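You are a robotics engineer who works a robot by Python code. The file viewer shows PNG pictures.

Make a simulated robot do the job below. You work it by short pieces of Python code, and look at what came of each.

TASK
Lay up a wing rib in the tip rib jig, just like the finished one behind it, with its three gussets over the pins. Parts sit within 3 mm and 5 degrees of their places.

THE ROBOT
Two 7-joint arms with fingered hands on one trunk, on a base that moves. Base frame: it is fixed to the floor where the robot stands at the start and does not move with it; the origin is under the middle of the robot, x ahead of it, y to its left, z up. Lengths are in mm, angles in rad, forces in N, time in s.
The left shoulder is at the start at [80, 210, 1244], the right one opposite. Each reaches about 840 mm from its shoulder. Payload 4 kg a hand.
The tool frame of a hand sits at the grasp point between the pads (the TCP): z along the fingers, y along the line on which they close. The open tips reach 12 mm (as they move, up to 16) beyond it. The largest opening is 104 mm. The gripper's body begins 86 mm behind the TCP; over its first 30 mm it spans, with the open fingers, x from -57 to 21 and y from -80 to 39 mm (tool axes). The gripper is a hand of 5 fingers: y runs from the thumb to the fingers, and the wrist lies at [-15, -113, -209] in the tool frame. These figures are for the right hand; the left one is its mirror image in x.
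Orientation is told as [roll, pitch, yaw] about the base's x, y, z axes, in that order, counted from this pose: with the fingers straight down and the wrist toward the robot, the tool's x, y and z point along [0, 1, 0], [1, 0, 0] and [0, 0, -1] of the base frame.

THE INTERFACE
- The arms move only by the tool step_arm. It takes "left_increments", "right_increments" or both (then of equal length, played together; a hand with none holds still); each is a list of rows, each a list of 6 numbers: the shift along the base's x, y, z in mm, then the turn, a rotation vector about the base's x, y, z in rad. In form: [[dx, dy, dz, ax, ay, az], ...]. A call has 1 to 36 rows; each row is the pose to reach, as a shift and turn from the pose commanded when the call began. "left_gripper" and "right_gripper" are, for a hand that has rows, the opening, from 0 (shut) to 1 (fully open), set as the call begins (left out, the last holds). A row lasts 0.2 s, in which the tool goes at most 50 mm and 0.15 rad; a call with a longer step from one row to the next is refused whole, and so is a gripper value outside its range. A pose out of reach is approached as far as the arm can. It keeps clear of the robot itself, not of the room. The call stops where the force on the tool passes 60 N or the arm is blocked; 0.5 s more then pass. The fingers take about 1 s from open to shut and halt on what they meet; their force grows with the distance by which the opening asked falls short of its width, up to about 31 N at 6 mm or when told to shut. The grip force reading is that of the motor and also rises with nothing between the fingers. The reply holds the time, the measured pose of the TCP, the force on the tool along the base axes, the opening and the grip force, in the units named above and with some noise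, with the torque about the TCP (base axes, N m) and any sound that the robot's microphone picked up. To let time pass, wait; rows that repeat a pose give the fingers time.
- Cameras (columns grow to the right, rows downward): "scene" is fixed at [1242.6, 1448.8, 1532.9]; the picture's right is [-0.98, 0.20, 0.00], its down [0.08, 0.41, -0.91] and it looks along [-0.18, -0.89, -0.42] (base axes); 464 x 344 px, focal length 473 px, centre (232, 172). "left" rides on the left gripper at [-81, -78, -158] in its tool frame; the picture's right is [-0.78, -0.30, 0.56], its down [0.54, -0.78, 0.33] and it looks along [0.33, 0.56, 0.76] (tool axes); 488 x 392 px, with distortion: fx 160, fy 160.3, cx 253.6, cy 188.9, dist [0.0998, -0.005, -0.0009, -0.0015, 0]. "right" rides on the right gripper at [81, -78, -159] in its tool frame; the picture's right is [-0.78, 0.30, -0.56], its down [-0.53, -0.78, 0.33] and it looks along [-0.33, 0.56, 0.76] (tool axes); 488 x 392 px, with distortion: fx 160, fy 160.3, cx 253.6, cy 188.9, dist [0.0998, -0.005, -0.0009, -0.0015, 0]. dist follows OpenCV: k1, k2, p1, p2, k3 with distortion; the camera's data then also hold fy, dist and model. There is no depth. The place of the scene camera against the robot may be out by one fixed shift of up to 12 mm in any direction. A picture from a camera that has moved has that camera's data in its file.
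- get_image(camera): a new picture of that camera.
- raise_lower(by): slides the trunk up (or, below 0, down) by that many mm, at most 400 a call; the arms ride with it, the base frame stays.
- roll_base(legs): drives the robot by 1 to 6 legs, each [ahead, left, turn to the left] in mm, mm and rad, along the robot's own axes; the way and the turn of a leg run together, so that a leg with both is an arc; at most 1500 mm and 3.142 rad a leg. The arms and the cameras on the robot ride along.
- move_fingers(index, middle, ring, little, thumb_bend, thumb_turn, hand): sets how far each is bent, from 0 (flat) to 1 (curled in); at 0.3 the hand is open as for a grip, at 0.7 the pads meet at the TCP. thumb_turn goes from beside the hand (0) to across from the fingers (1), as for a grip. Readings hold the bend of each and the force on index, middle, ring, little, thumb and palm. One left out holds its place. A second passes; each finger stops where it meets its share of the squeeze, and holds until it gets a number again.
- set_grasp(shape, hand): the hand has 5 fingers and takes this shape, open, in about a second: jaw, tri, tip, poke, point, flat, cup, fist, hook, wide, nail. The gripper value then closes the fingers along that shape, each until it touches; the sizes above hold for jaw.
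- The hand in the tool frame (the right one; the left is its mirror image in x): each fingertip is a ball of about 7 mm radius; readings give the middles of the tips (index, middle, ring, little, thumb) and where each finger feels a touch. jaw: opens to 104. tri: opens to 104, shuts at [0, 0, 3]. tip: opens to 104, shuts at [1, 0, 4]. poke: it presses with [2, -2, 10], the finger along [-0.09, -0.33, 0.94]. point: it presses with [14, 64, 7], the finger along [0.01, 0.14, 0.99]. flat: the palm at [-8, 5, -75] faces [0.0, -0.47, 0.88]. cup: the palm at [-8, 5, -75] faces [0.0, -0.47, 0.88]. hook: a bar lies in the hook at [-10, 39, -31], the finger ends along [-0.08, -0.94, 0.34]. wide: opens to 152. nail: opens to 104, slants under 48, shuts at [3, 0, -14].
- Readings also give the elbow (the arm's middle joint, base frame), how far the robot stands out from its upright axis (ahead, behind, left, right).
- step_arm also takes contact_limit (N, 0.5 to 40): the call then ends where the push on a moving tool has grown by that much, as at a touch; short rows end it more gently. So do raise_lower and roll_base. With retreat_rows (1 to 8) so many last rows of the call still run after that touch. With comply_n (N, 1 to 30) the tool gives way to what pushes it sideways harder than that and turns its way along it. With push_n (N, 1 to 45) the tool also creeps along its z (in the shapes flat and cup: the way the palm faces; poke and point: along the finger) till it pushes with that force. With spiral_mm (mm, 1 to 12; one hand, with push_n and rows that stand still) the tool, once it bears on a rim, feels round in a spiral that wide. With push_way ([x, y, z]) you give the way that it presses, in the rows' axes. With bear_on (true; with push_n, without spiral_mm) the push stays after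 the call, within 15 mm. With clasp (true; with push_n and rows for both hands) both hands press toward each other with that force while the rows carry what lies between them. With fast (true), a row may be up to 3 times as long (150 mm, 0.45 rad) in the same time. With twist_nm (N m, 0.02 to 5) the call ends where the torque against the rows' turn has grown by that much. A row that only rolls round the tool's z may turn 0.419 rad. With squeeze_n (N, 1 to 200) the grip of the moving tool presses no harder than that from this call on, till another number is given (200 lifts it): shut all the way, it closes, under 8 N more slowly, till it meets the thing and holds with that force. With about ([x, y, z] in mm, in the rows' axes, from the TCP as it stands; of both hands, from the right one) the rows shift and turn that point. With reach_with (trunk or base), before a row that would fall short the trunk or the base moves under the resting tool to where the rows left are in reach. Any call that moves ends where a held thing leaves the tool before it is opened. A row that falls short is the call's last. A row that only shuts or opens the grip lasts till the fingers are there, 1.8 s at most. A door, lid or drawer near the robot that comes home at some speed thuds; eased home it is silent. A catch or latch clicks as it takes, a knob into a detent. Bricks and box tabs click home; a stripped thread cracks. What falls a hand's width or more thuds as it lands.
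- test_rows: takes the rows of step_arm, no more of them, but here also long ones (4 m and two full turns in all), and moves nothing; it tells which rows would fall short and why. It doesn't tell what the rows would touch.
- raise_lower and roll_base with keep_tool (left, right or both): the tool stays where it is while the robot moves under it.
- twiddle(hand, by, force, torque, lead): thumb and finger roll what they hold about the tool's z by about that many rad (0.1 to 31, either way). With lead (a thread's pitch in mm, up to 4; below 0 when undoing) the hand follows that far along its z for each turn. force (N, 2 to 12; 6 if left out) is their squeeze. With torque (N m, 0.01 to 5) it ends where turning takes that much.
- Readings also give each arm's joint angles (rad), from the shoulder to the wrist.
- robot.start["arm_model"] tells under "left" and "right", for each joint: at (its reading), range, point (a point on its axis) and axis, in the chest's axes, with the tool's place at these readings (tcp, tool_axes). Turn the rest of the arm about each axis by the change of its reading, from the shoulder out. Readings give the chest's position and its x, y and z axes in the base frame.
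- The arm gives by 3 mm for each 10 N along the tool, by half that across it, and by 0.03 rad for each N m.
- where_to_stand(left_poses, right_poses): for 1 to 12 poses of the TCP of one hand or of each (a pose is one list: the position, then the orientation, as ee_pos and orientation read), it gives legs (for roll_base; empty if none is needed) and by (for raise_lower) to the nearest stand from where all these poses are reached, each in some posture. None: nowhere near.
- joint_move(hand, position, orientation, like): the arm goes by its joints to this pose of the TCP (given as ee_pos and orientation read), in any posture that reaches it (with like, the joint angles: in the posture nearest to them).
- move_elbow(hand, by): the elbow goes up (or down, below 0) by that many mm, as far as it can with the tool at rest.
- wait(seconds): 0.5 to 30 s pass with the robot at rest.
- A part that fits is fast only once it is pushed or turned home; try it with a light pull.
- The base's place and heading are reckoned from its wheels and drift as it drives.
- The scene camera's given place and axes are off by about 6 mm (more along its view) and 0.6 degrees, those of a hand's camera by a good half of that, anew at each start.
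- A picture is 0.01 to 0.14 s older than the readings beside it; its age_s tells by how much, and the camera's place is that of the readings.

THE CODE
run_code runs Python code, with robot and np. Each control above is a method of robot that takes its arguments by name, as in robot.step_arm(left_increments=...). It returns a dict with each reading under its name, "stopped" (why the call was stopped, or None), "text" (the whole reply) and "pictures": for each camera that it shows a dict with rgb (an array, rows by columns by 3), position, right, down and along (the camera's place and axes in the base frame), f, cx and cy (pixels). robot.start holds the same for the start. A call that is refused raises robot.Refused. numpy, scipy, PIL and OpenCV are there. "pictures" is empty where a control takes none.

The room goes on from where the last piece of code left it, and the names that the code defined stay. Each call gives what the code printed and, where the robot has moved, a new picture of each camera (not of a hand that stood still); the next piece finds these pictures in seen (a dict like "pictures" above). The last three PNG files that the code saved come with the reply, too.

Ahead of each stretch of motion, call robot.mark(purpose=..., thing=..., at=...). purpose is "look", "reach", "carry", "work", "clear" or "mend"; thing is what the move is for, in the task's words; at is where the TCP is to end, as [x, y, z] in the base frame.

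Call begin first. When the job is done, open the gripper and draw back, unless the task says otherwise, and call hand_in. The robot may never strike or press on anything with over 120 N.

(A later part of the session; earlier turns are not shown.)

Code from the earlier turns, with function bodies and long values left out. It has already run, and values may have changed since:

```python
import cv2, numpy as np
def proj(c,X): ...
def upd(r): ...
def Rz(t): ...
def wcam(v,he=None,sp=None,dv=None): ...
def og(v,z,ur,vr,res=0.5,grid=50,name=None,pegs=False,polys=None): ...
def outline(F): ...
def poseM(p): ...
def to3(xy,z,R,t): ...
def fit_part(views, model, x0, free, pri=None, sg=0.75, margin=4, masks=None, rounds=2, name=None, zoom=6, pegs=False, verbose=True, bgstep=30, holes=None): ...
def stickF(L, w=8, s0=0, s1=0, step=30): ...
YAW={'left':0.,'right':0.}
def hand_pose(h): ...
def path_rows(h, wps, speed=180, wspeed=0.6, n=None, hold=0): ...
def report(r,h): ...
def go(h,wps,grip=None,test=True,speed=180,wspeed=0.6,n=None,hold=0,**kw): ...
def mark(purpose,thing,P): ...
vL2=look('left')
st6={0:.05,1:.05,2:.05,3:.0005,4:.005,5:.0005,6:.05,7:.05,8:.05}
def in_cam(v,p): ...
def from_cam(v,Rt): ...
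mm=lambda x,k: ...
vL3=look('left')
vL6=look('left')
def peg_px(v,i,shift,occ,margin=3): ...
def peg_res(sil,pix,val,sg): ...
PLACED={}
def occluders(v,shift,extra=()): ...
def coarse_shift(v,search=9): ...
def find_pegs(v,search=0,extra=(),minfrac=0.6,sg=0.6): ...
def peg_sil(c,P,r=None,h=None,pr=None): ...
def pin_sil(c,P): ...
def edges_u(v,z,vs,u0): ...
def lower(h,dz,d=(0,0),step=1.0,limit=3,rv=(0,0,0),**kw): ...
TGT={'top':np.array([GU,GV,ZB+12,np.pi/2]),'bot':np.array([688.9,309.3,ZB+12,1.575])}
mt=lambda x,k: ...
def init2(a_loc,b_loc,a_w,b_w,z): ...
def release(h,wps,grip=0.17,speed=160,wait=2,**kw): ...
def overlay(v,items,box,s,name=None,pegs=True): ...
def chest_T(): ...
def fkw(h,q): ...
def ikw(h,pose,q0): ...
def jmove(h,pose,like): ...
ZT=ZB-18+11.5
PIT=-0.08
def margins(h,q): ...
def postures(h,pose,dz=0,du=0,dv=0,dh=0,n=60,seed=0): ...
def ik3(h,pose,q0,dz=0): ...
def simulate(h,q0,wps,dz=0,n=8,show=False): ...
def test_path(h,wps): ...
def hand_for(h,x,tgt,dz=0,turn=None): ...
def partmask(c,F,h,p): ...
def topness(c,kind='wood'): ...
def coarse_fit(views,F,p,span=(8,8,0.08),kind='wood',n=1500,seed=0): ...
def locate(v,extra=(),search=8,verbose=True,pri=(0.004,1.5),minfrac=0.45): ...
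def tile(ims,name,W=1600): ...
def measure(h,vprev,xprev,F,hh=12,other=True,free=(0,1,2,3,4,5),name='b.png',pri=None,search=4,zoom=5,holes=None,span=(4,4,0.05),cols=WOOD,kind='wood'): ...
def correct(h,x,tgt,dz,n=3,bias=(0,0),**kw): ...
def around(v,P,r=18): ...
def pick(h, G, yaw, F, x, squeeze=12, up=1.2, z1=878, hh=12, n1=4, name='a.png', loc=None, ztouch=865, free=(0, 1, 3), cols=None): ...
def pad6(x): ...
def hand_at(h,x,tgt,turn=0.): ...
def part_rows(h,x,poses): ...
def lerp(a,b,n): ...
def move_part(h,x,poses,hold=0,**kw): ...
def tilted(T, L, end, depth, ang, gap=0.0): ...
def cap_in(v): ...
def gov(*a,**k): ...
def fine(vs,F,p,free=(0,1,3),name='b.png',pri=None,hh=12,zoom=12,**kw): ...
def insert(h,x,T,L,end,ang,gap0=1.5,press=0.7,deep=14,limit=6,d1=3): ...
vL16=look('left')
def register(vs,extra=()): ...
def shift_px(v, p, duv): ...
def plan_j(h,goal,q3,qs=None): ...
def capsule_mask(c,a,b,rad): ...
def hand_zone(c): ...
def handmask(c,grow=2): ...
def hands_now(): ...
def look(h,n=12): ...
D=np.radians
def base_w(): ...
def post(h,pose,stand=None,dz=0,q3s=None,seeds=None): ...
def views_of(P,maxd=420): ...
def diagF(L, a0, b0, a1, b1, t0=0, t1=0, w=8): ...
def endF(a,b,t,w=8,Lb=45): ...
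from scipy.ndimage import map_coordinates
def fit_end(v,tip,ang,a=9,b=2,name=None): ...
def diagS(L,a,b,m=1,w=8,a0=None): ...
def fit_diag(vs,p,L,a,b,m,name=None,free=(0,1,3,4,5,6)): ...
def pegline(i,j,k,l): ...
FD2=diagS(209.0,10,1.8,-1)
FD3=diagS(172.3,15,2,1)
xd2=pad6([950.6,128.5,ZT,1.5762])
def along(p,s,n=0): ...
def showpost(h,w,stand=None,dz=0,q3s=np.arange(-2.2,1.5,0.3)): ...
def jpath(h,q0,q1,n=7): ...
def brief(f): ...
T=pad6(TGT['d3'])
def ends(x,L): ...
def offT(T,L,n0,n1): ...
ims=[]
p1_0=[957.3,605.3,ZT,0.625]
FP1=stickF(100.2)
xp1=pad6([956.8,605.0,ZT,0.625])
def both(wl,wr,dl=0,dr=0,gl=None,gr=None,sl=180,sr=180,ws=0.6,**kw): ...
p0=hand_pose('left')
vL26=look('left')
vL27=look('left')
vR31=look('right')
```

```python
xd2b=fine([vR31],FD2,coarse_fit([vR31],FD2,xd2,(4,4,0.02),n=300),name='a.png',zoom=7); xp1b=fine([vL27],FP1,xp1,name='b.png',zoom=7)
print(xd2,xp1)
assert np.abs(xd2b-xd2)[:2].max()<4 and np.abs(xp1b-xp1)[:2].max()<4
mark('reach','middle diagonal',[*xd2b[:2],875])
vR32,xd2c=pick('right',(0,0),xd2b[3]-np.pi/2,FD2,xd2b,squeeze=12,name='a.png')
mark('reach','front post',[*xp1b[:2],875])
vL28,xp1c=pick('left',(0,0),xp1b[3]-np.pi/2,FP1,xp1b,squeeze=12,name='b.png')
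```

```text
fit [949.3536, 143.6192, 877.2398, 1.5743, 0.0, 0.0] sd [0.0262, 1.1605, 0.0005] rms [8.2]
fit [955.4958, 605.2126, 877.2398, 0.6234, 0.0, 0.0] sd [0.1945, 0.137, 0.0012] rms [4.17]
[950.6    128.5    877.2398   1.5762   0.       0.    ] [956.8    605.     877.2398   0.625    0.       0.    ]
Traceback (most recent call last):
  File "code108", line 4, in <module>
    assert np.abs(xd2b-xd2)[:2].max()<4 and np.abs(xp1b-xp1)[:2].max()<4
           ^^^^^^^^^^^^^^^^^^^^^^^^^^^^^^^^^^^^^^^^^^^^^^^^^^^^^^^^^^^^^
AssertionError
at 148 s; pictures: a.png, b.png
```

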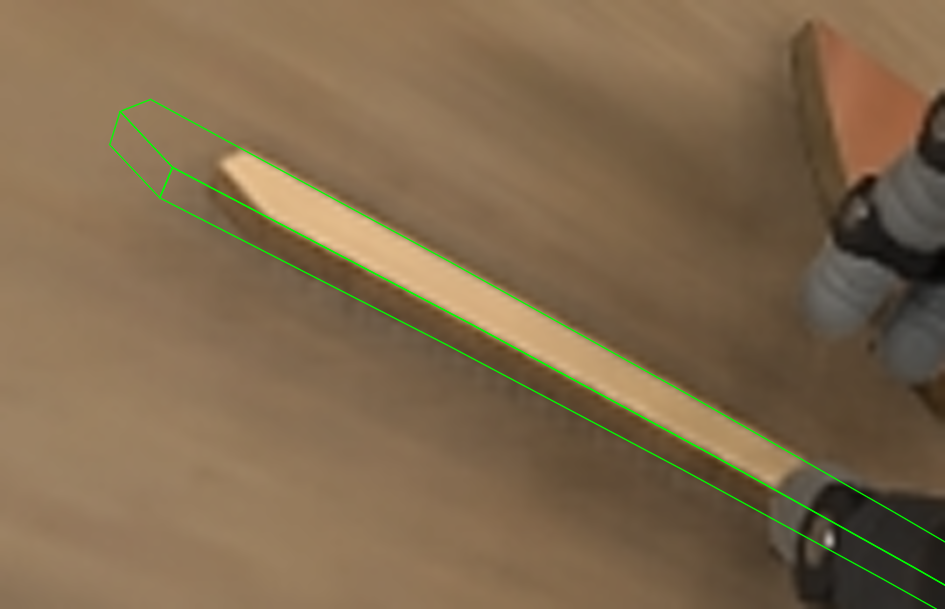

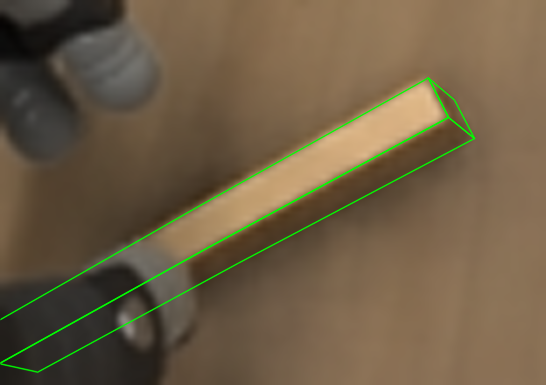

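```python
p=xd2.copy(); p[0]=949.4
xd2b=fit_part([vR31],lambda x,k:(FD2,12,x),p,{i:st6[i] for i in (0,1,3)},sg=0.62,margin=4,rounds=3)
assert np.abs(xd2b-xd2)[:2].max()<4 and np.abs(xp1b-xp1)[:2].max()<4
mark('reach','middle diagonal',[*xd2b[:2],875])
vR32,xd2c=pick('right',(0,0),xd2b[3]-np.pi/2,FD2,xd2b,squeeze=12,name='a.png')
mark('reach','front post',[*xp1b[:2],875])
vL28,xp1c=pick('left',(0,0),xp1b[3]-np.pi/2,FP1,xp1b,squeeze=12,name='b.png')
```

```text
fit [949.4461, 129.3073, 877.2398, 1.5752, 0.0, 0.0] sd [0.0318, 0.0613, 0.0004] rms [8.33]
right t 151.0 stop stopped in row 11 (right hand): the force on the tool changed by as much as was asked; the commanded pose now lies on the row's line, as far along as the tool got pose [946.7 128.1 873.7] [ 0.11 -4.58  0.34] F [0.1, -0.6, 0.4] open 19.4 grip 0.1 ff [0.0, 0.2, 0.1, 0.0, 0.1, 0.1] elbow [ 738. -180. 1088.] chest z 1242.2
   tips [[9.3, 17.1, 3.7], [-9.0, 18.2, 4.0], [-24.9, -6.8, -55.0], [-35.5, -8.1, -62.1], [0.0, -17.6, 3.1]] q [0.569, 1.019, -1.766, 1.726, 0.283, -1.283, 1.368]
   >> right joints allow a turn about the tool's z of: [2.094, -0.873]
   >> stopped in row 11 (right hand): the force on the tool changed by as much as was asked; the commanded pose now lies on the row's line, as far along as the tool got
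fit [949.5705, 129.324, 877.2398, 1.5779] sd [0.0287, 0.0597, 0.0004] rms [7.46]
offset [2.8 1.2]
right t 153.1 stop None pose [950.2 127.4 875.7] [ 0.23 -4.58  0.34] F [0.6, -0.4, 0.1] open 3.2 grip 12.0 ff [5.8, 5.8, 0.0, 0.1, 11.6, 0.1] elbow [ 738. -179. 1088.] chest z 1242.3
   tips [[9.1, 6.3, 4.4], [-8.4, 8.5, 4.2], [-25.5, -7.1, -63.3], [-36.2, -6.9, -69.2], [-0.6, -10.3, 2.7]] q [0.565, 1.023, -1.759, 1.723, 0.288, -1.281, 1.363]
   >> right joints allow a turn about the tool's z of: [2.094, -0.873]
[[9.1, 2.1, 4.0], [-8.7, 2.5, 4.2], None, None, [0.4, -4.7, 3.0]]
fit [949.3459, 129.1308, 877.2398, 1.6076] sd [0.0283, 0.0529, 0.0004] rms [13.72]
left t 156.2 stop stopped in row 12 (left hand): the force on the tool changed by as much as was asked; the commanded pose now lies on the row's line, as far along as the tool got pose [956.3 604.3 873.4] [ -0.11  -4.64 -54.14] F [-0.8, -0.2, 0.8] open 20.9 grip 0.1 ff [0.1, 0.1, 0.0, 0.0, 0.6, 0.0] elbow [ 601.  659. 1113.] chest z 1242.2
   tips [[-8.8, 17.7, 3.8], [9.3, 17.9, 4.2], [25.0, -7.1, -55.2], [36.6, -8.2, -62.0], [0.4, -18.8, 3.1]] q [1.239, 1.127, -1.449, 0.974, 1.859, -1.215, -1.393]
   >> left joints allow a turn about the tool's z of: [1.222, -4.363]
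   >> stopped in row 12 (left hand): the force on the tool changed by as much as was asked; the commanded pose now lies on the row's line, as far along as the tool got
fit [957.0109, 603.7876, 877.2398, 0.6274] sd [0.0473, 0.0416, 0.0011] rms [10.08]
offset [ 0.7 -0.5]
left t 157.7 stop None pose [955.3 603.4 874.5] [ -0.11  -4.64 -54.14] F [0.0, 0.3, 0.6] open 4.2 grip 11.9 ff [5.6, 5.7, 0.1, 0.0, 11.3, 0.1] elbow [ 601.  659. 1111.] chest z 1242.3
   tips [[-8.3, 9.3, 4.1], [7.9, 8.3, 4.2], [24.9, -7.2, -58.9], [36.6, -7.9, -65.2], [-0.6, -9.0, 2.7]] q [1.244, 1.126, -1.449, 0.981, 1.857, -1.215, -1.389]
   >> left joints allow a turn about the tool's z of: [1.222, -4.363]
[[-9.2, 3.7, 3.2], [8.0, 3.8, 2.9], None, None, [0.5, -4.2, 2.9]]
fit [955.8252, 605.266, 877.2398, 0.6734] sd [0.0603, 0.0598, 0.0017] rms [8.56]
at 158 s; pictures: scene, right, left, a.png, c.png, b.png
```

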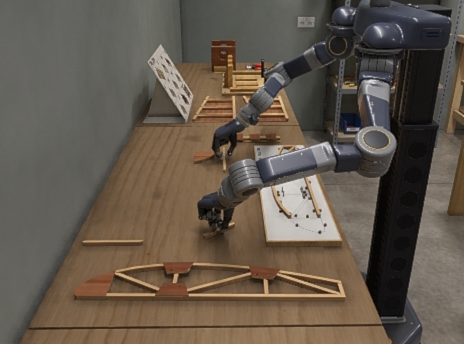

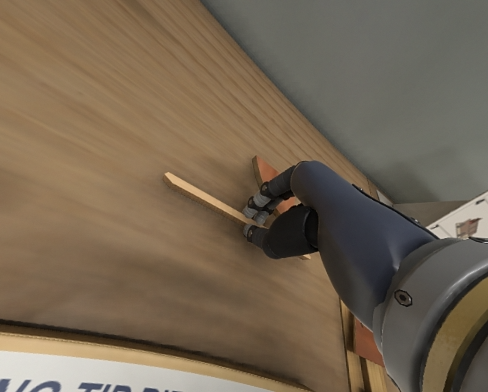

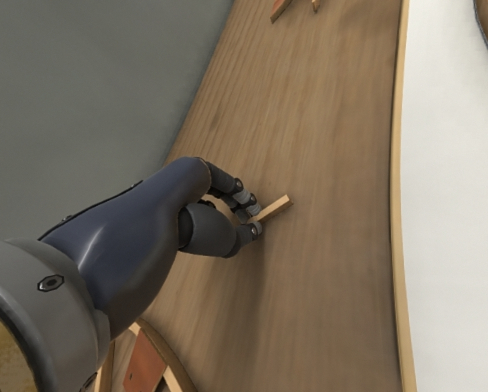

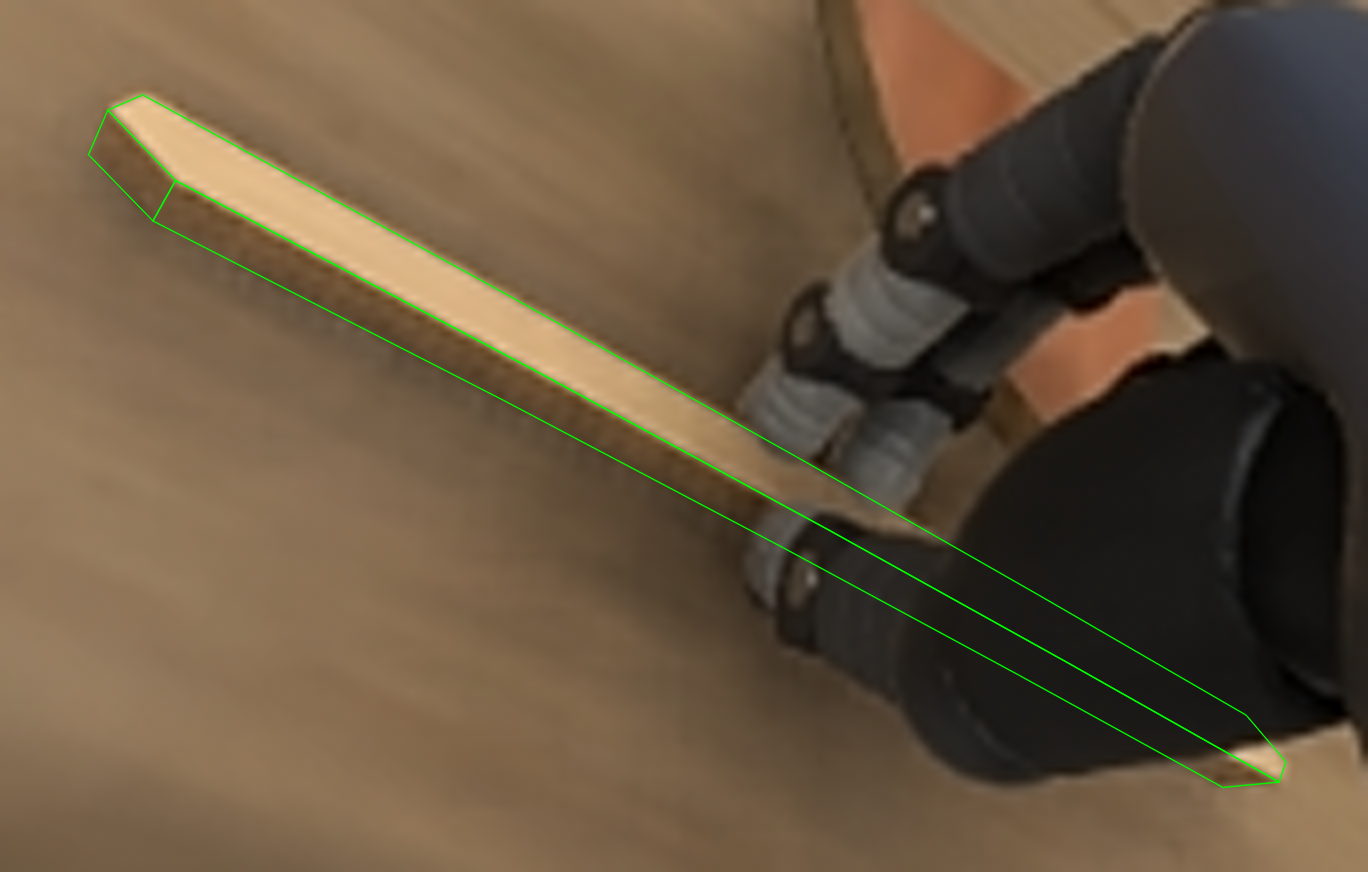

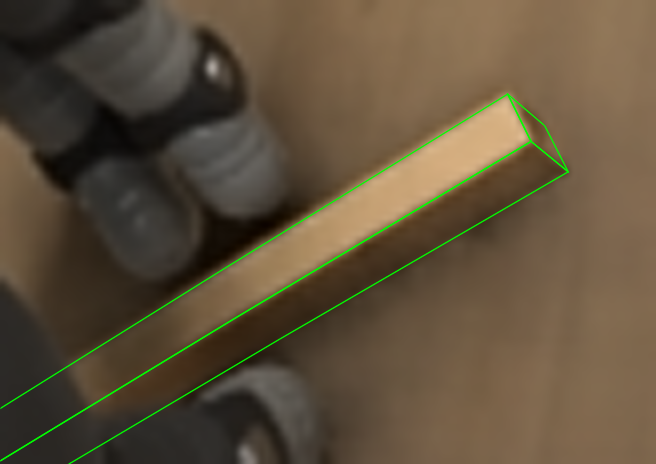

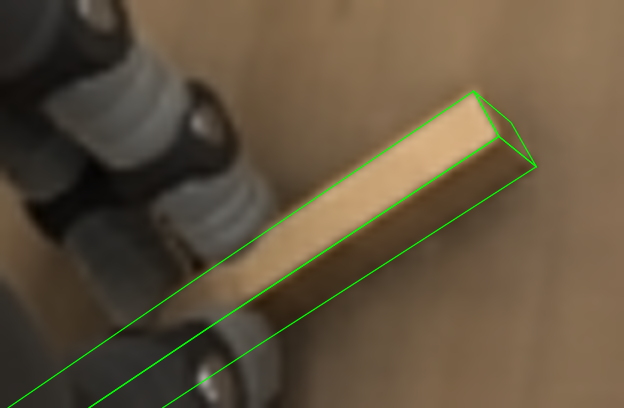

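```python
T=pad6(TGT['d2']); Th=T.copy(); Th[2]+=27; L2=209.
hov=hand_at('right',xd2c,Th,turn=D(22)); pr=hand_pose('right'); pl=hand_pose('left'); print(hov)
mark('carry','middle diagonal',hand_at('right',xd2c,T,turn=D(22)))
r=both([[pl[0]-8,pl[1]-3,915,*pl[3:]],[770,545,945,0,PIT,D(-88)]],[[pr[0]-8,pr[1]+6,912,*pr[3:]],[830,250,945,0,PIT,D(14)],[hov[0]+8,hov[1]-6,hov[2]+14,*hov[3:]],hov],sl=160,sr=170)
def meas2(h,vprev,xprev,F,free=(0,1,2,3,4,5),name='a.png',other=True,zoom=7,yawspan=0.08,hh=12):
    o='left' if h=='right' else 'right'
    v=look(h); g=in_cam(vprev,xprev[:6]); vs=[v]+([look(o)] if other else [])
    p=from_cam(v,g)
    for w in vs: locate(w,[(F,hh+1,p)],search=4)
    p=from_cam(v,g)
    # the part can swing about the fingers: search that turn only
    Ph=hand_pose(h)[:2]; best=None; c=wcam(v); t=cv2.GaussianBlur(topness(c),(0,0),0.8); hm=handmask(c)
    o_=outline(F); gx=np.stack(np.meshgrid(np.arange(o_[:,0].min()+12,o_[:,0].max()-12,2.),[-6,-3,0,3,6]),-1).reshape(-1,2); wt=np.where(np.abs(gx[:,1])<4,1,-1.)
    for a in np.linspace(-yawspan,yawspan,33):
        q=p.copy(); q[3]+=a; q[:2]=Ph+Rz(a)[:2,:2]@(p[:2]-Ph); uv=proj(c,to3(gx,0,*poseM(q)))
        s=(map_coordinates(t*~hm,[uv[:,1],uv[:,0]],order=1)*wt).sum()
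        if best is None or s>best[0]: best=(s,q,a)
    print('pred',np.round(p,4),'swing %.3f'%best[2])
    x=fine(vs,F,best[1],free=free,name=name,zoom=zoom,pri={4:(p[4],0.02),5:(p[5],0.02),2:(p[2],1.0)},hh=hh)
    meas2.vs=vs; return v,x
vR33,xd2d=meas2('right',vR32,xd2c,FD2); print(ends(xd2d,L2),ends(T,L2))
```

```text
[735.7589 321.5734 921.2      0.004   -0.08     0.3835]
rows 13
left t 160.8 stop None pose [773.6 546.8 946.4] [  0.    -4.58 -88.18] F [-0.7, 0.2, -0.5] open 3.9 grip 12.4 ff [5.8, 5.7, 0.1, 0.0, 11.5, 0.1] elbow [ 483.  672. 1130.] chest z 1243.6
   tips [[-9.4, 9.7, 4.6], [7.9, 8.3, 4.2], [24.2, -3.9, -66.3], [37.2, -6.9, -71.2], [0.2, -8.4, 2.8]] q [1.67, 1.189, -1.553, 1.607, 1.915, -1.616, -1.58]
   >> left joints allow a turn about the tool's z of: [1.92, -0.349]
   >> right joints allow a turn about the tool's z of: [1.396, -1.396]
right t 160.8 stop None pose [735.1 320.6 921.2] [ 0.23 -4.3  21.83] F [0.2, 0.2, 0.3] open 2.8 grip 11.9 ff [5.8, 5.5, 0.0, 0.1, 11.3, 0.0] elbow [ 784.    4. 1079.] chest z 1243.6
   tips [[9.1, 6.3, 4.4], [-8.4, 8.5, 4.2], [-25.0, -5.5, -65.7], [-36.7, -6.2, -71.6], [-0.6, -10.3, 2.7]] q [-0.187, 0.988, -1.66, 1.897, 0.262, -1.728, 1.597]
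   >> left joints allow a turn about the tool's z of: [1.92, -0.349]
   >> right joints allow a turn about the tool's z of: [1.396, -1.396]
locate right [3, 4, 5, 8, 11, 14, 20, 32] rms 0.08 [ 0.3  1.3 -2.4] [-0.3  1.2 -0.2]
locate left [0, 1, 2, 3, 4, 5, 7, 8, 9, 10, 11, 12, 13, 14, 20, 21] rms 0.10 [-1.1  1.9 -3.4] [-0.5 -1.2  0.5]
pred [734.0988 322.3411 922.3234   1.981    0.0057  -0.0026] swing -0.025
fit [733.7002, 322.1314, 923.2916, 1.9666, -0.0018, -0.0179] sd [0.0633, 0.0913, 0.081, 0.0005, 0.003, 0.001] rms [8.61 5.63]
[[773.9, 225.9, 909.4], [693.4, 418.7, 913.2]] [[776.4, 227.0, 883.7], [692.2, 418.3, 883.7]]
at 161 s; pictures: scene, right, left, a.png
```

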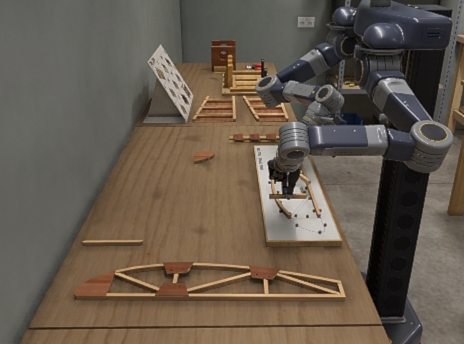

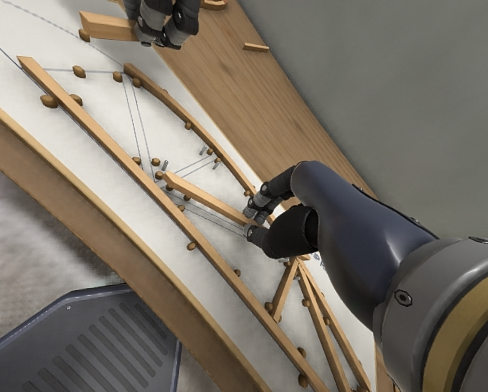

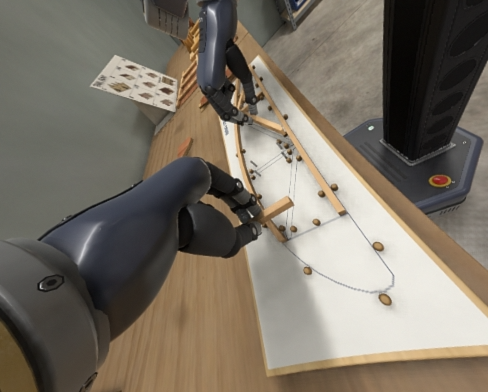

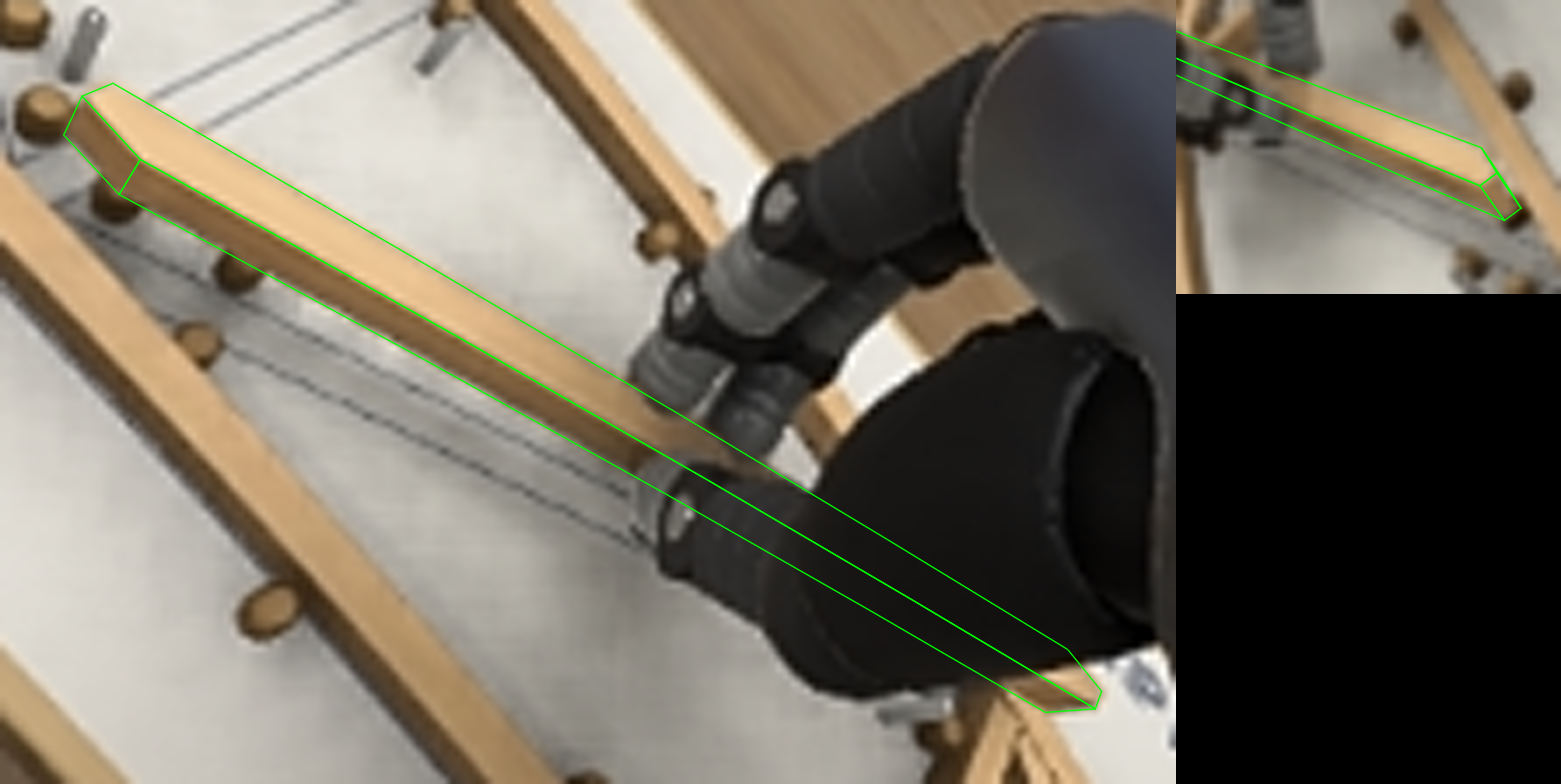

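```python
T2=offT(T,L2,0.3,-0.6)
pre=tilted(T2,L2,-1,-3.0,0.03,2.5); print(ends(pre,L2))
r=move_part('right',xd2d,lerp(xd2d,pre,3),hold=1)
vR34,xd2e=meas2('right',vR33,xd2d,FD2,yawspan=0.03); print(ends(xd2e,L2))
```

```text
[[775.1, 229.2, 898.7], [691.8, 420.8, 905.0]]
right t 161.6 stop None pose [735.8 324.  911.6] [ 0.63 -4.41 22.8 ] F [-0.4, 0.6, 0.4] open 2.8 grip 12.4 ff [5.7, 5.5, 0.0, 0.0, 11.3, 0.0] elbow [ 778.    3. 1078.] chest z 1243.6
   tips [[9.1, 6.3, 4.4], [-8.4, 8.5, 4.2], [-25.0, -5.5, -65.7], [-36.7, -6.2, -71.6], [-0.6, -10.3, 2.7]] q [-0.175, 0.976, -1.682, 1.88, 0.244, -1.684, 1.592]
   >> right joints allow a turn about the tool's z of: [1.396, -1.396]
[[8.7, 2.9, 3.9], [-8.7, 2.7, 3.8], None, None, [0.3, -5.0, 2.9]] [-0.04, -0.02, -0.01]
locate right [3, 4, 8, 11, 14, 20] rms 0.08 [ 3.2  0.7 -2.7] [-0.2  1.7 -1.5]
locate left [0, 1, 2, 3, 4, 5, 7, 8, 10, 11, 12, 14, 20, 21] rms 0.06 [-1.9  0.7 -3.8] [-0.6 -1.2  0.5]
pred [734.8418 325.6009 913.445    1.9857  -0.0046  -0.0266] swing 0.000
fit [734.5694, 325.4399, 914.0004, 1.984, 0.0003, -0.0234] sd [0.0657, 0.0895, 0.0944, 0.0006, 0.0037, 0.0012] rms [8.26 4.87]
[[776.4, 230.0, 899.6], [692.5, 421.4, 904.4]]
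at 162 s; pictures: scene, right, a.png
```

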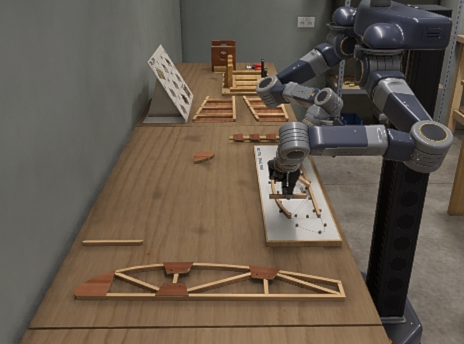

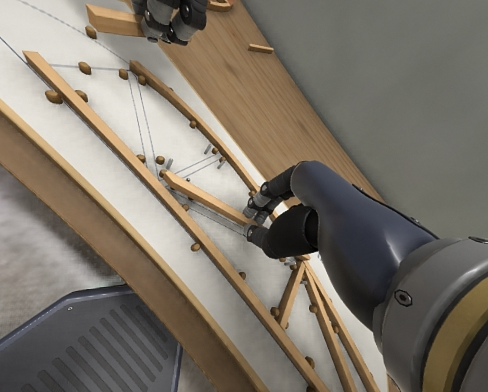

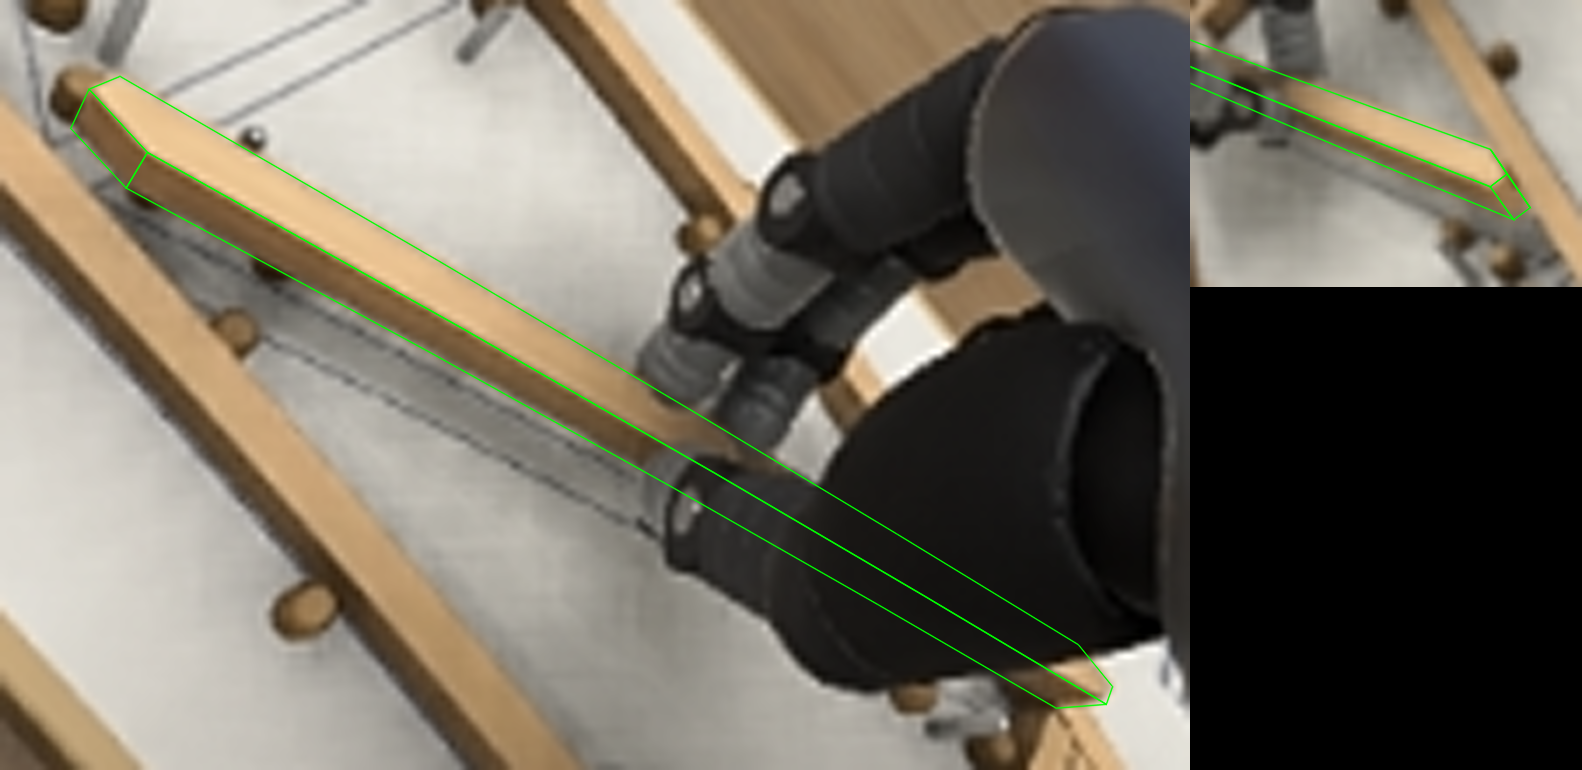

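```python
r=insert('right',xd2e,T2,L2,-1,0.035,gap0=2.5,press=1.1,deep=14,limit=5,d1=3.5)
vR35=look('right'); vL29=look('left'); p=from_cam(vR35,in_cam(vR34,xd2e))
for w in (vR35,vL29): locate(w,[(FD2,13,p)],search=2)
p=from_cam(vR35,in_cam(vR34,xd2e)); print(ends(p,L2),ends(T,L2))
tile([gov(vR35,[(FD2,12,T)],around(vR35,(730,335,890),90),4),gov(vL29,[(FD2,12,T)],around(vL29,(715,370,890),40),8)],'a.png')
```

```text
right t 165.7 stop None pose [734.3 321.7 892.8] [-0.29 -4.58 22.52] F [1.3, -0.5, 4.4] open 3.2 grip 11.6 ff [5.9, 6.3, 0.0, 0.1, 12.1, 0.0] elbow [ 779.   -2. 1071.] chest z 1243.8
   tips [[9.1, 6.3, 4.4], [-8.4, 8.5, 4.2], [-25.0, -5.5, -65.7], [-36.7, -6.2, -71.6], [-0.6, -10.3, 2.7]] q [-0.173, 0.953, -1.735, 1.847, 0.208, -1.66, 1.618]
   >> right joints allow a turn about the tool's z of: [0.524, -1.222]
[[9.2, 2.3, 3.3], [-8.5, 2.7, 4.3], None, None, [1.1, -4.9, 2.4]] [0.02, 0.01, -0.02]
locate right [3, 4, 8, 11, 12, 13, 14, 20] rms 0.06 [ 1.8  1.7 -0.8] [0.5 1.1 0.7]
locate left [0, 1, 2, 3, 4, 5, 7, 8, 10, 11, 12, 14, 20] rms 0.07 [-0.7  0.6 -3.7] [-0.6 -1.3  0.7]
[[774.9, 226.6, 882.2], [692.3, 418.6, 883.4]] [[776.4, 227.0, 883.7], [692.2, 418.3, 883.7]]
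at 166 s; pictures: scene, right, a.png
```

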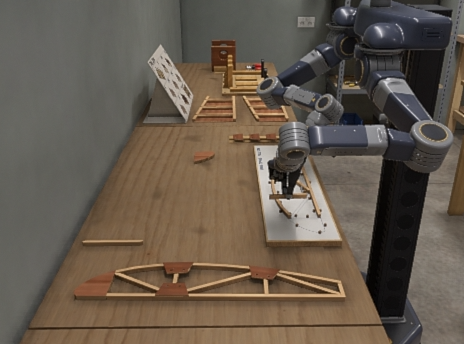

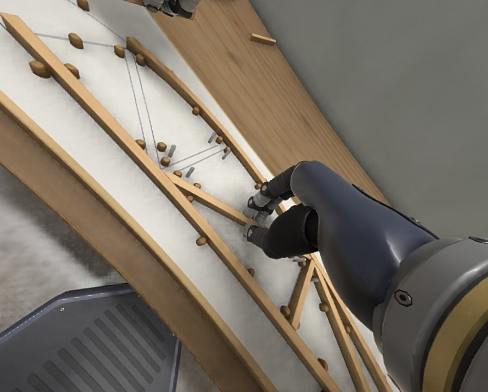

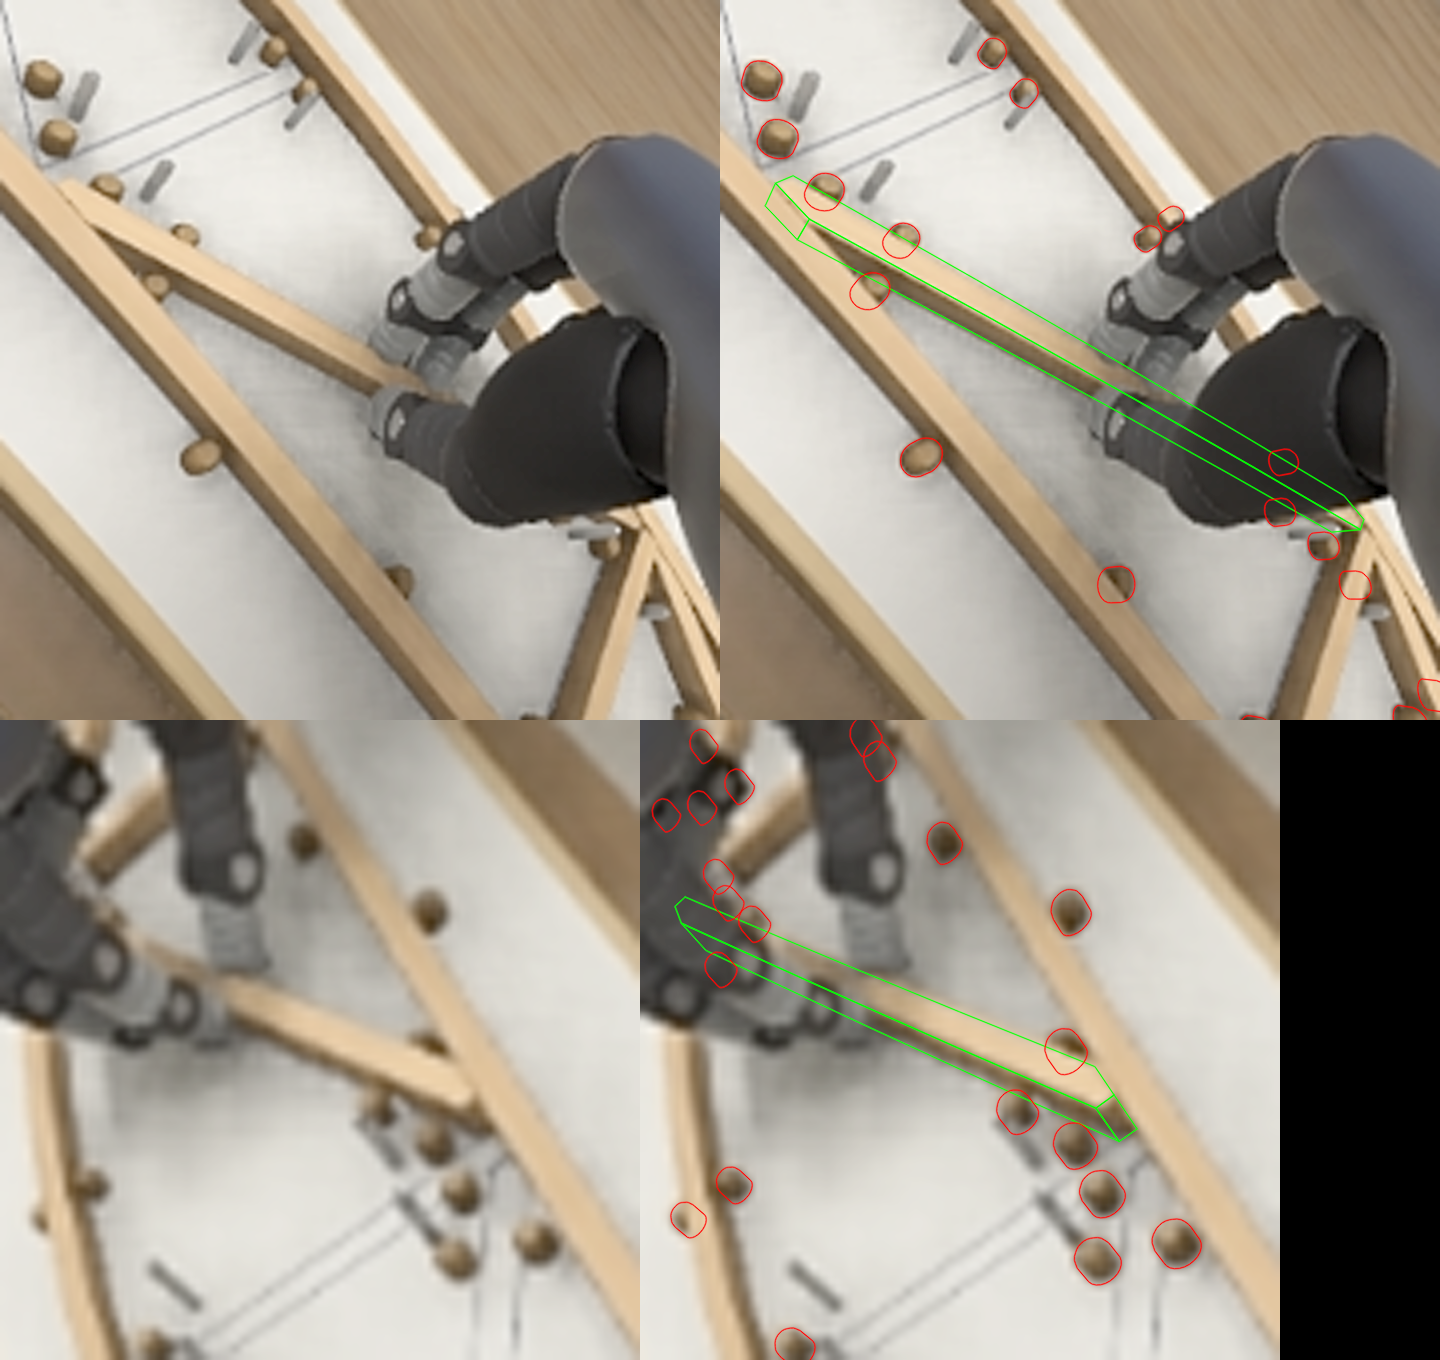

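```python
PLACED['d2']=(FD2,12,TGT['d2'])
pr=hand_pose('right'); park=[765,35,975,0,0,D(50)]
mark('clear','middle diagonal',park)
r=release('right',[[pr[0],pr[1],922,*pr[3:]],[745,230,965,0,-0.04,D(33)],park],grip=0.14,speed=200,wait=2)
vL30=look('left'); locate(vL30,search=2)
T=pad6(TGT['p1']); L1_=100.2
p=from_cam(vL30,in_cam(vL28,xp1c)); xp1d=fine([vL30],FP1,p,name='b.png'); print(p)
Th=tilted(T,L1_,1,-6,0.0,0); hov=hand_at('left',xp1d,Th); print(hov)
mark('carry','front post',hand_at('left',xp1d,T))
r=go('left',[[hov[0]+2,hov[1]+12,936,*hov[3:]],hov],speed=150)
vL31,xp1e=meas2('left',vL30,xp1d,FP1,zoom=10); print(ends(xp1e,L1_),ends(T,L1_))
```

```text
right t 170.8 stop None pose [766.1  34.1 975.1] [ 0.06 -0.11 49.96] F [-0.5, 0.9, 0.0] open 14.7 grip 0.2 ff [0.0, 0.1, 0.0, 0.1, 0.0, 0.0] elbow [ 571. -321. 1267.] chest z 1245.5
   tips [[8.2, 14.0, 3.9], [-8.0, 14.9, 4.6], [-24.7, -7.6, -55.4], [-35.5, -8.2, -61.8], [0.4, -14.7, 3.4]] q [1.375, 1.599, -1.939, 2.363, 1.176, -0.656, 0.23]
   >> right joints allow a turn about the tool's z of: [0.524, -3.665]
locate left [0, 1, 2, 3, 4, 5, 7, 8, 9, 10, 11, 12, 20, 21, 32, 33, 41] rms 0.08 [-1.5  1.4 -1.9] [-0.9  0.  -0.2]
fit [773.6587, 547.8687, 947.8741, 0.0478, -0.0004, -0.0008] sd [0.0674, 0.1002, 0.0027] rms [7.25]
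[773.1577 547.2903 947.8741   0.0806  -0.0004  -0.0008]
[742.0693 423.2975 911.3665  -0.0008  -0.0796  -1.5827]
left t 173.2 stop None pose [742.4 418.7 911.5] [ -0.11  -4.87 -90.47] F [-0.5, 0.2, -0.3] open 3.4 grip 12.0 ff [5.9, 5.1, 0.0, 0.0, 11.2, 0.0] elbow [ 481.  654. 1094.] chest z 1240.8
   tips [[-7.5, 7.8, 3.5], [9.0, 8.1, 4.1], [24.2, -3.9, -66.3], [37.2, -6.9, -71.2], [-0.2, -9.4, 3.3]] q [1.698, 1.04, -1.775, 1.948, 1.712, -1.396, -1.333]
   >> left joints allow a turn about the tool's z of: [3.142, -0.873]
locate left [7, 8, 9, 10, 11, 12, 20, 33, 41] rms 0.09 [ 0.6  0.1 -2.4] [-0.6  0.7  0.1]
locate right [20, 21, 28, 30, 31, 32, 33, 35, 36, 38, 39, 40, 41] rms 0.09 [ 0.7 -0.8 -2.2] [ 0.5 -0.1  0.3]
pred [743.0696 420.1121 913.2331   0.0052  -0.0042   0.0028] swing 0.005
fit [742.6455, 421.3201, 914.7615, 0.0171, -0.0012, -0.0091] sd [0.0898, 0.0833, 0.0602, 0.0025, 0.006, 0.0017] rms [6.33 8.67]
[[692.7, 420.5, 902.3], [792.8, 422.2, 903.2]] [[692.8, 422.8, 883.7], [793.0, 423.3, 883.7]]
at 173 s; pictures: scene, right, left, b.png, a.png
```

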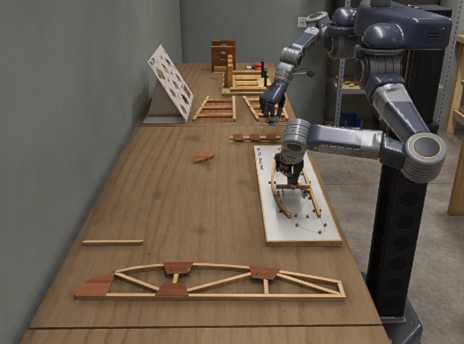

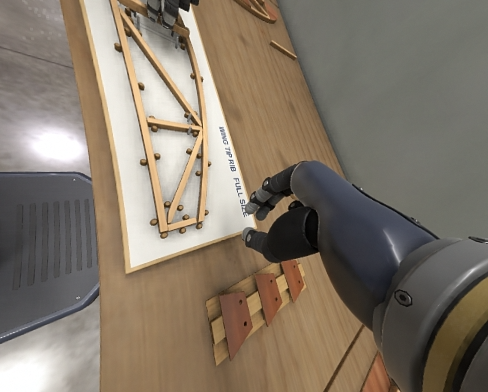

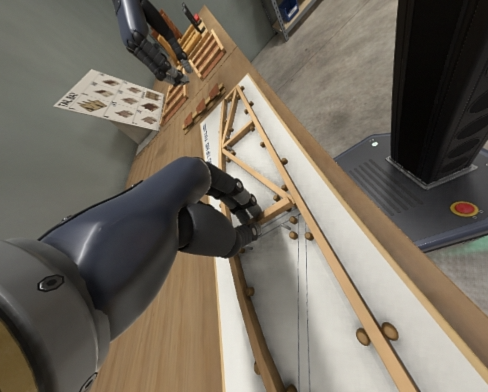

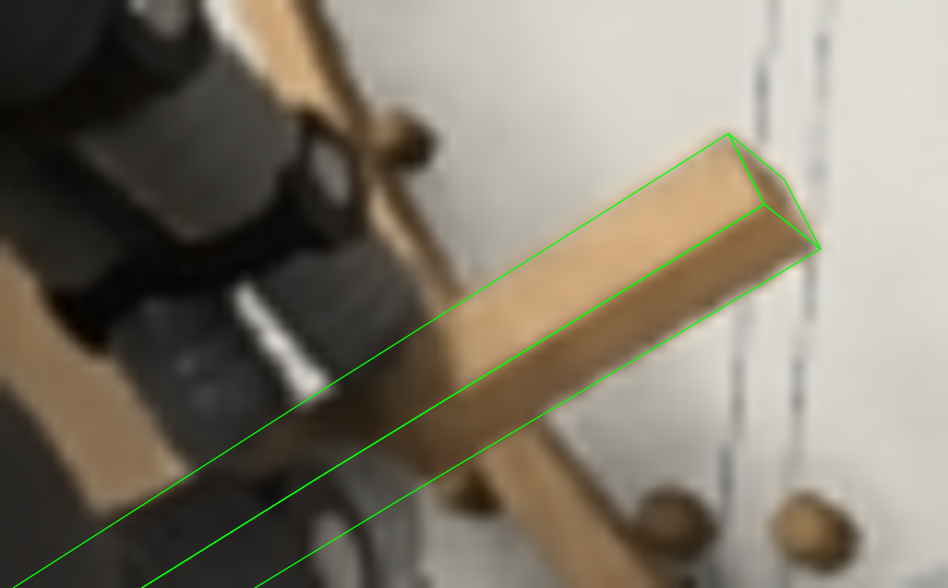

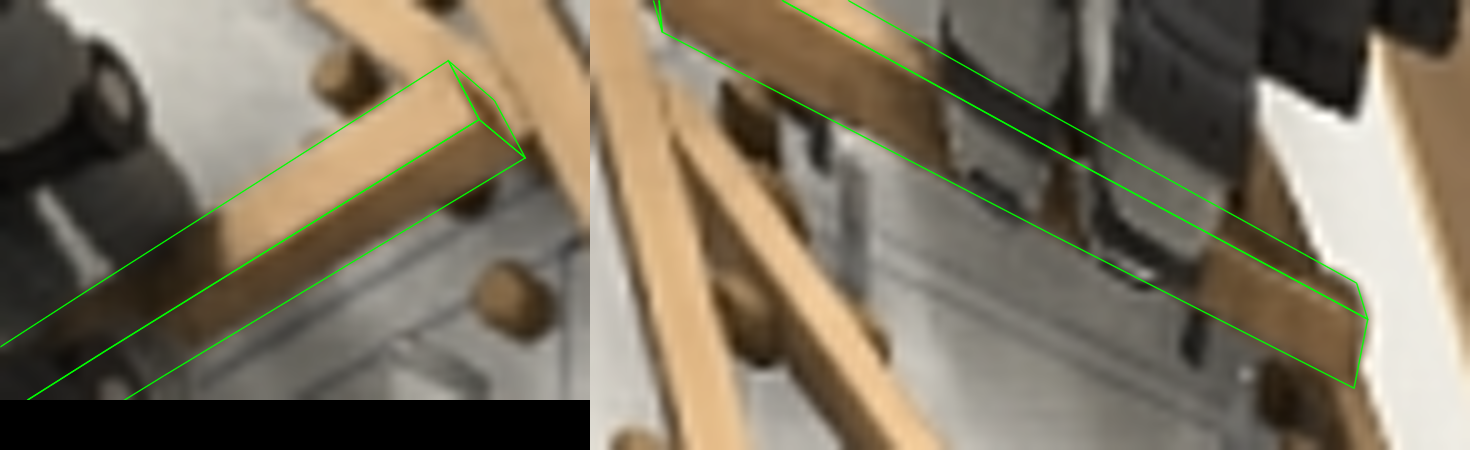

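```python
T2=offT(T,L1_,0.9,0.2)
pre=tilted(T2,L1_,-1,-2.5,0.06,1.8); print(ends(pre,L1_))
r=move_part('left',xp1e,lerp(xp1e,pre,2),hold=1)
vL32,xp1f=meas2('left',vL31,xp1e,FP1,zoom=10,yawspan=0.02,name='b.png'); print(ends(xp1f,L1_))
assert np.abs(xp1f-pre)[:3].max()<2.5
r=insert('left',xp1f,T2,L1_,-1,0.06,gap0=1.8,press=0.9,deep=14,limit=5,d1=3)
vL33=look('left'); vR36=look('right'); p=from_cam(vL33,in_cam(vL32,xp1f))
for w in (vL33,vR36): locate(w,[(FP1,13,p)],search=2)
p=from_cam(vL33,in_cam(vL32,xp1f)); print(ends(p,L1_),ends(T,L1_))
tile([gov(vL33,[(FP1,12,T)],around(vL33,(720,423,890),45),8),gov(vR36,[(FP1,12,T)],around(vR36,(743,423,890),45),8)],'a.png')
```

```text
[[694.6, 423.7, 898.2], [794.6, 423.4, 904.2]]
left t 174.1 stop None pose [742.2 423.5 909.4] [  3.09  -4.3  -92.13] F [-0.5, 0.3, -0.2] open 3.4 grip 11.8 ff [6.0, 5.1, 0.0, 0.1, 11.1, 0.0] elbow [ 471.  649. 1093.] chest z 1240.8
   tips [[-7.5, 7.8, 3.5], [9.0, 8.1, 4.1], [24.2, -3.9, -66.3], [37.2, -6.9, -71.2], [-0.2, -9.4, 3.3]] q [1.737, 1.033, -1.785, 1.965, 1.691, -1.388, -1.398]
   >> left joints allow a turn about the tool's z of: [3.491, -0.873]
[[-8.7, 3.2, 3.2], [8.6, 2.7, 3.8], None, None, [-0.5, -5.9, 2.9]] [-0.02, -0.01, -0.01]
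locate left [7, 8, 9, 10, 11, 12, 20, 33] rms 0.10 [ 1.8  0.9 -2.4] [-1.4 -0.3 -1.3]
locate right [20, 21, 28, 31, 32, 33, 35, 36, 38, 39, 40, 41] rms 0.09 [ 0.7 -0.2 -2.2] [ 0.5 -0.1  0.4]
pred [742.6784 425.4288 913.2015  -0.0069   0.0073  -0.0666] swing 0.004
fit [742.7814, 425.0949, 913.0463, -0.0151, -0.0043, -0.0651] sd [0.0739, 0.0959, 0.069, 0.0026, 0.008, 0.0018] rms [6.01 8.58]
[[693.6, 425.8, 897.8], [793.5, 424.3, 904.3]]
left t 178.2 stop None pose [740.9 421.3 892.4] [ -0.8   -4.58 -91.04] F [0.2, -0.1, 2.6] open 4.4 grip 11.7 ff [7.1, 5.6, 0.0, 0.0, 12.1, 0.0] elbow [ 481.  650. 1085.] chest z 1240.9
   tips [[-8.1, 7.7, 3.0], [9.0, 8.1, 4.1], [24.2, -3.9, -66.3], [37.2, -6.9, -71.2], [-0.2, -9.4, 3.3]] q [1.702, 1.011, -1.815, 1.904, 1.676, -1.391, -1.375]
   >> left joints allow a turn about the tool's z of: [3.316, -0.873]
[[-8.3, 2.8, 2.6], [8.6, 3.2, 2.8], None, None, [-0.5, -5.1, 2.5]] [0.0, -0.03, 0.01]
locate left [7, 8, 9, 10, 11, 20, 21, 33, 41] rms 0.11 [-0.2  1.8 -2. ] [-0.5 -0.2 -0.5]
locate right [20, 21, 28, 31, 32, 33, 35, 36, 38, 39, 40, 41] rms 0.11 [ 0.8 -0.2 -2.2] [ 0.6 -0.   0.3]
[[691.3, 423.2, 883.0], [791.5, 423.3, 882.6]] [[692.8, 422.8, 883.7], [793.0, 423.3, 883.7]]
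at 178 s; pictures: scene, left, b.png, a.png
```

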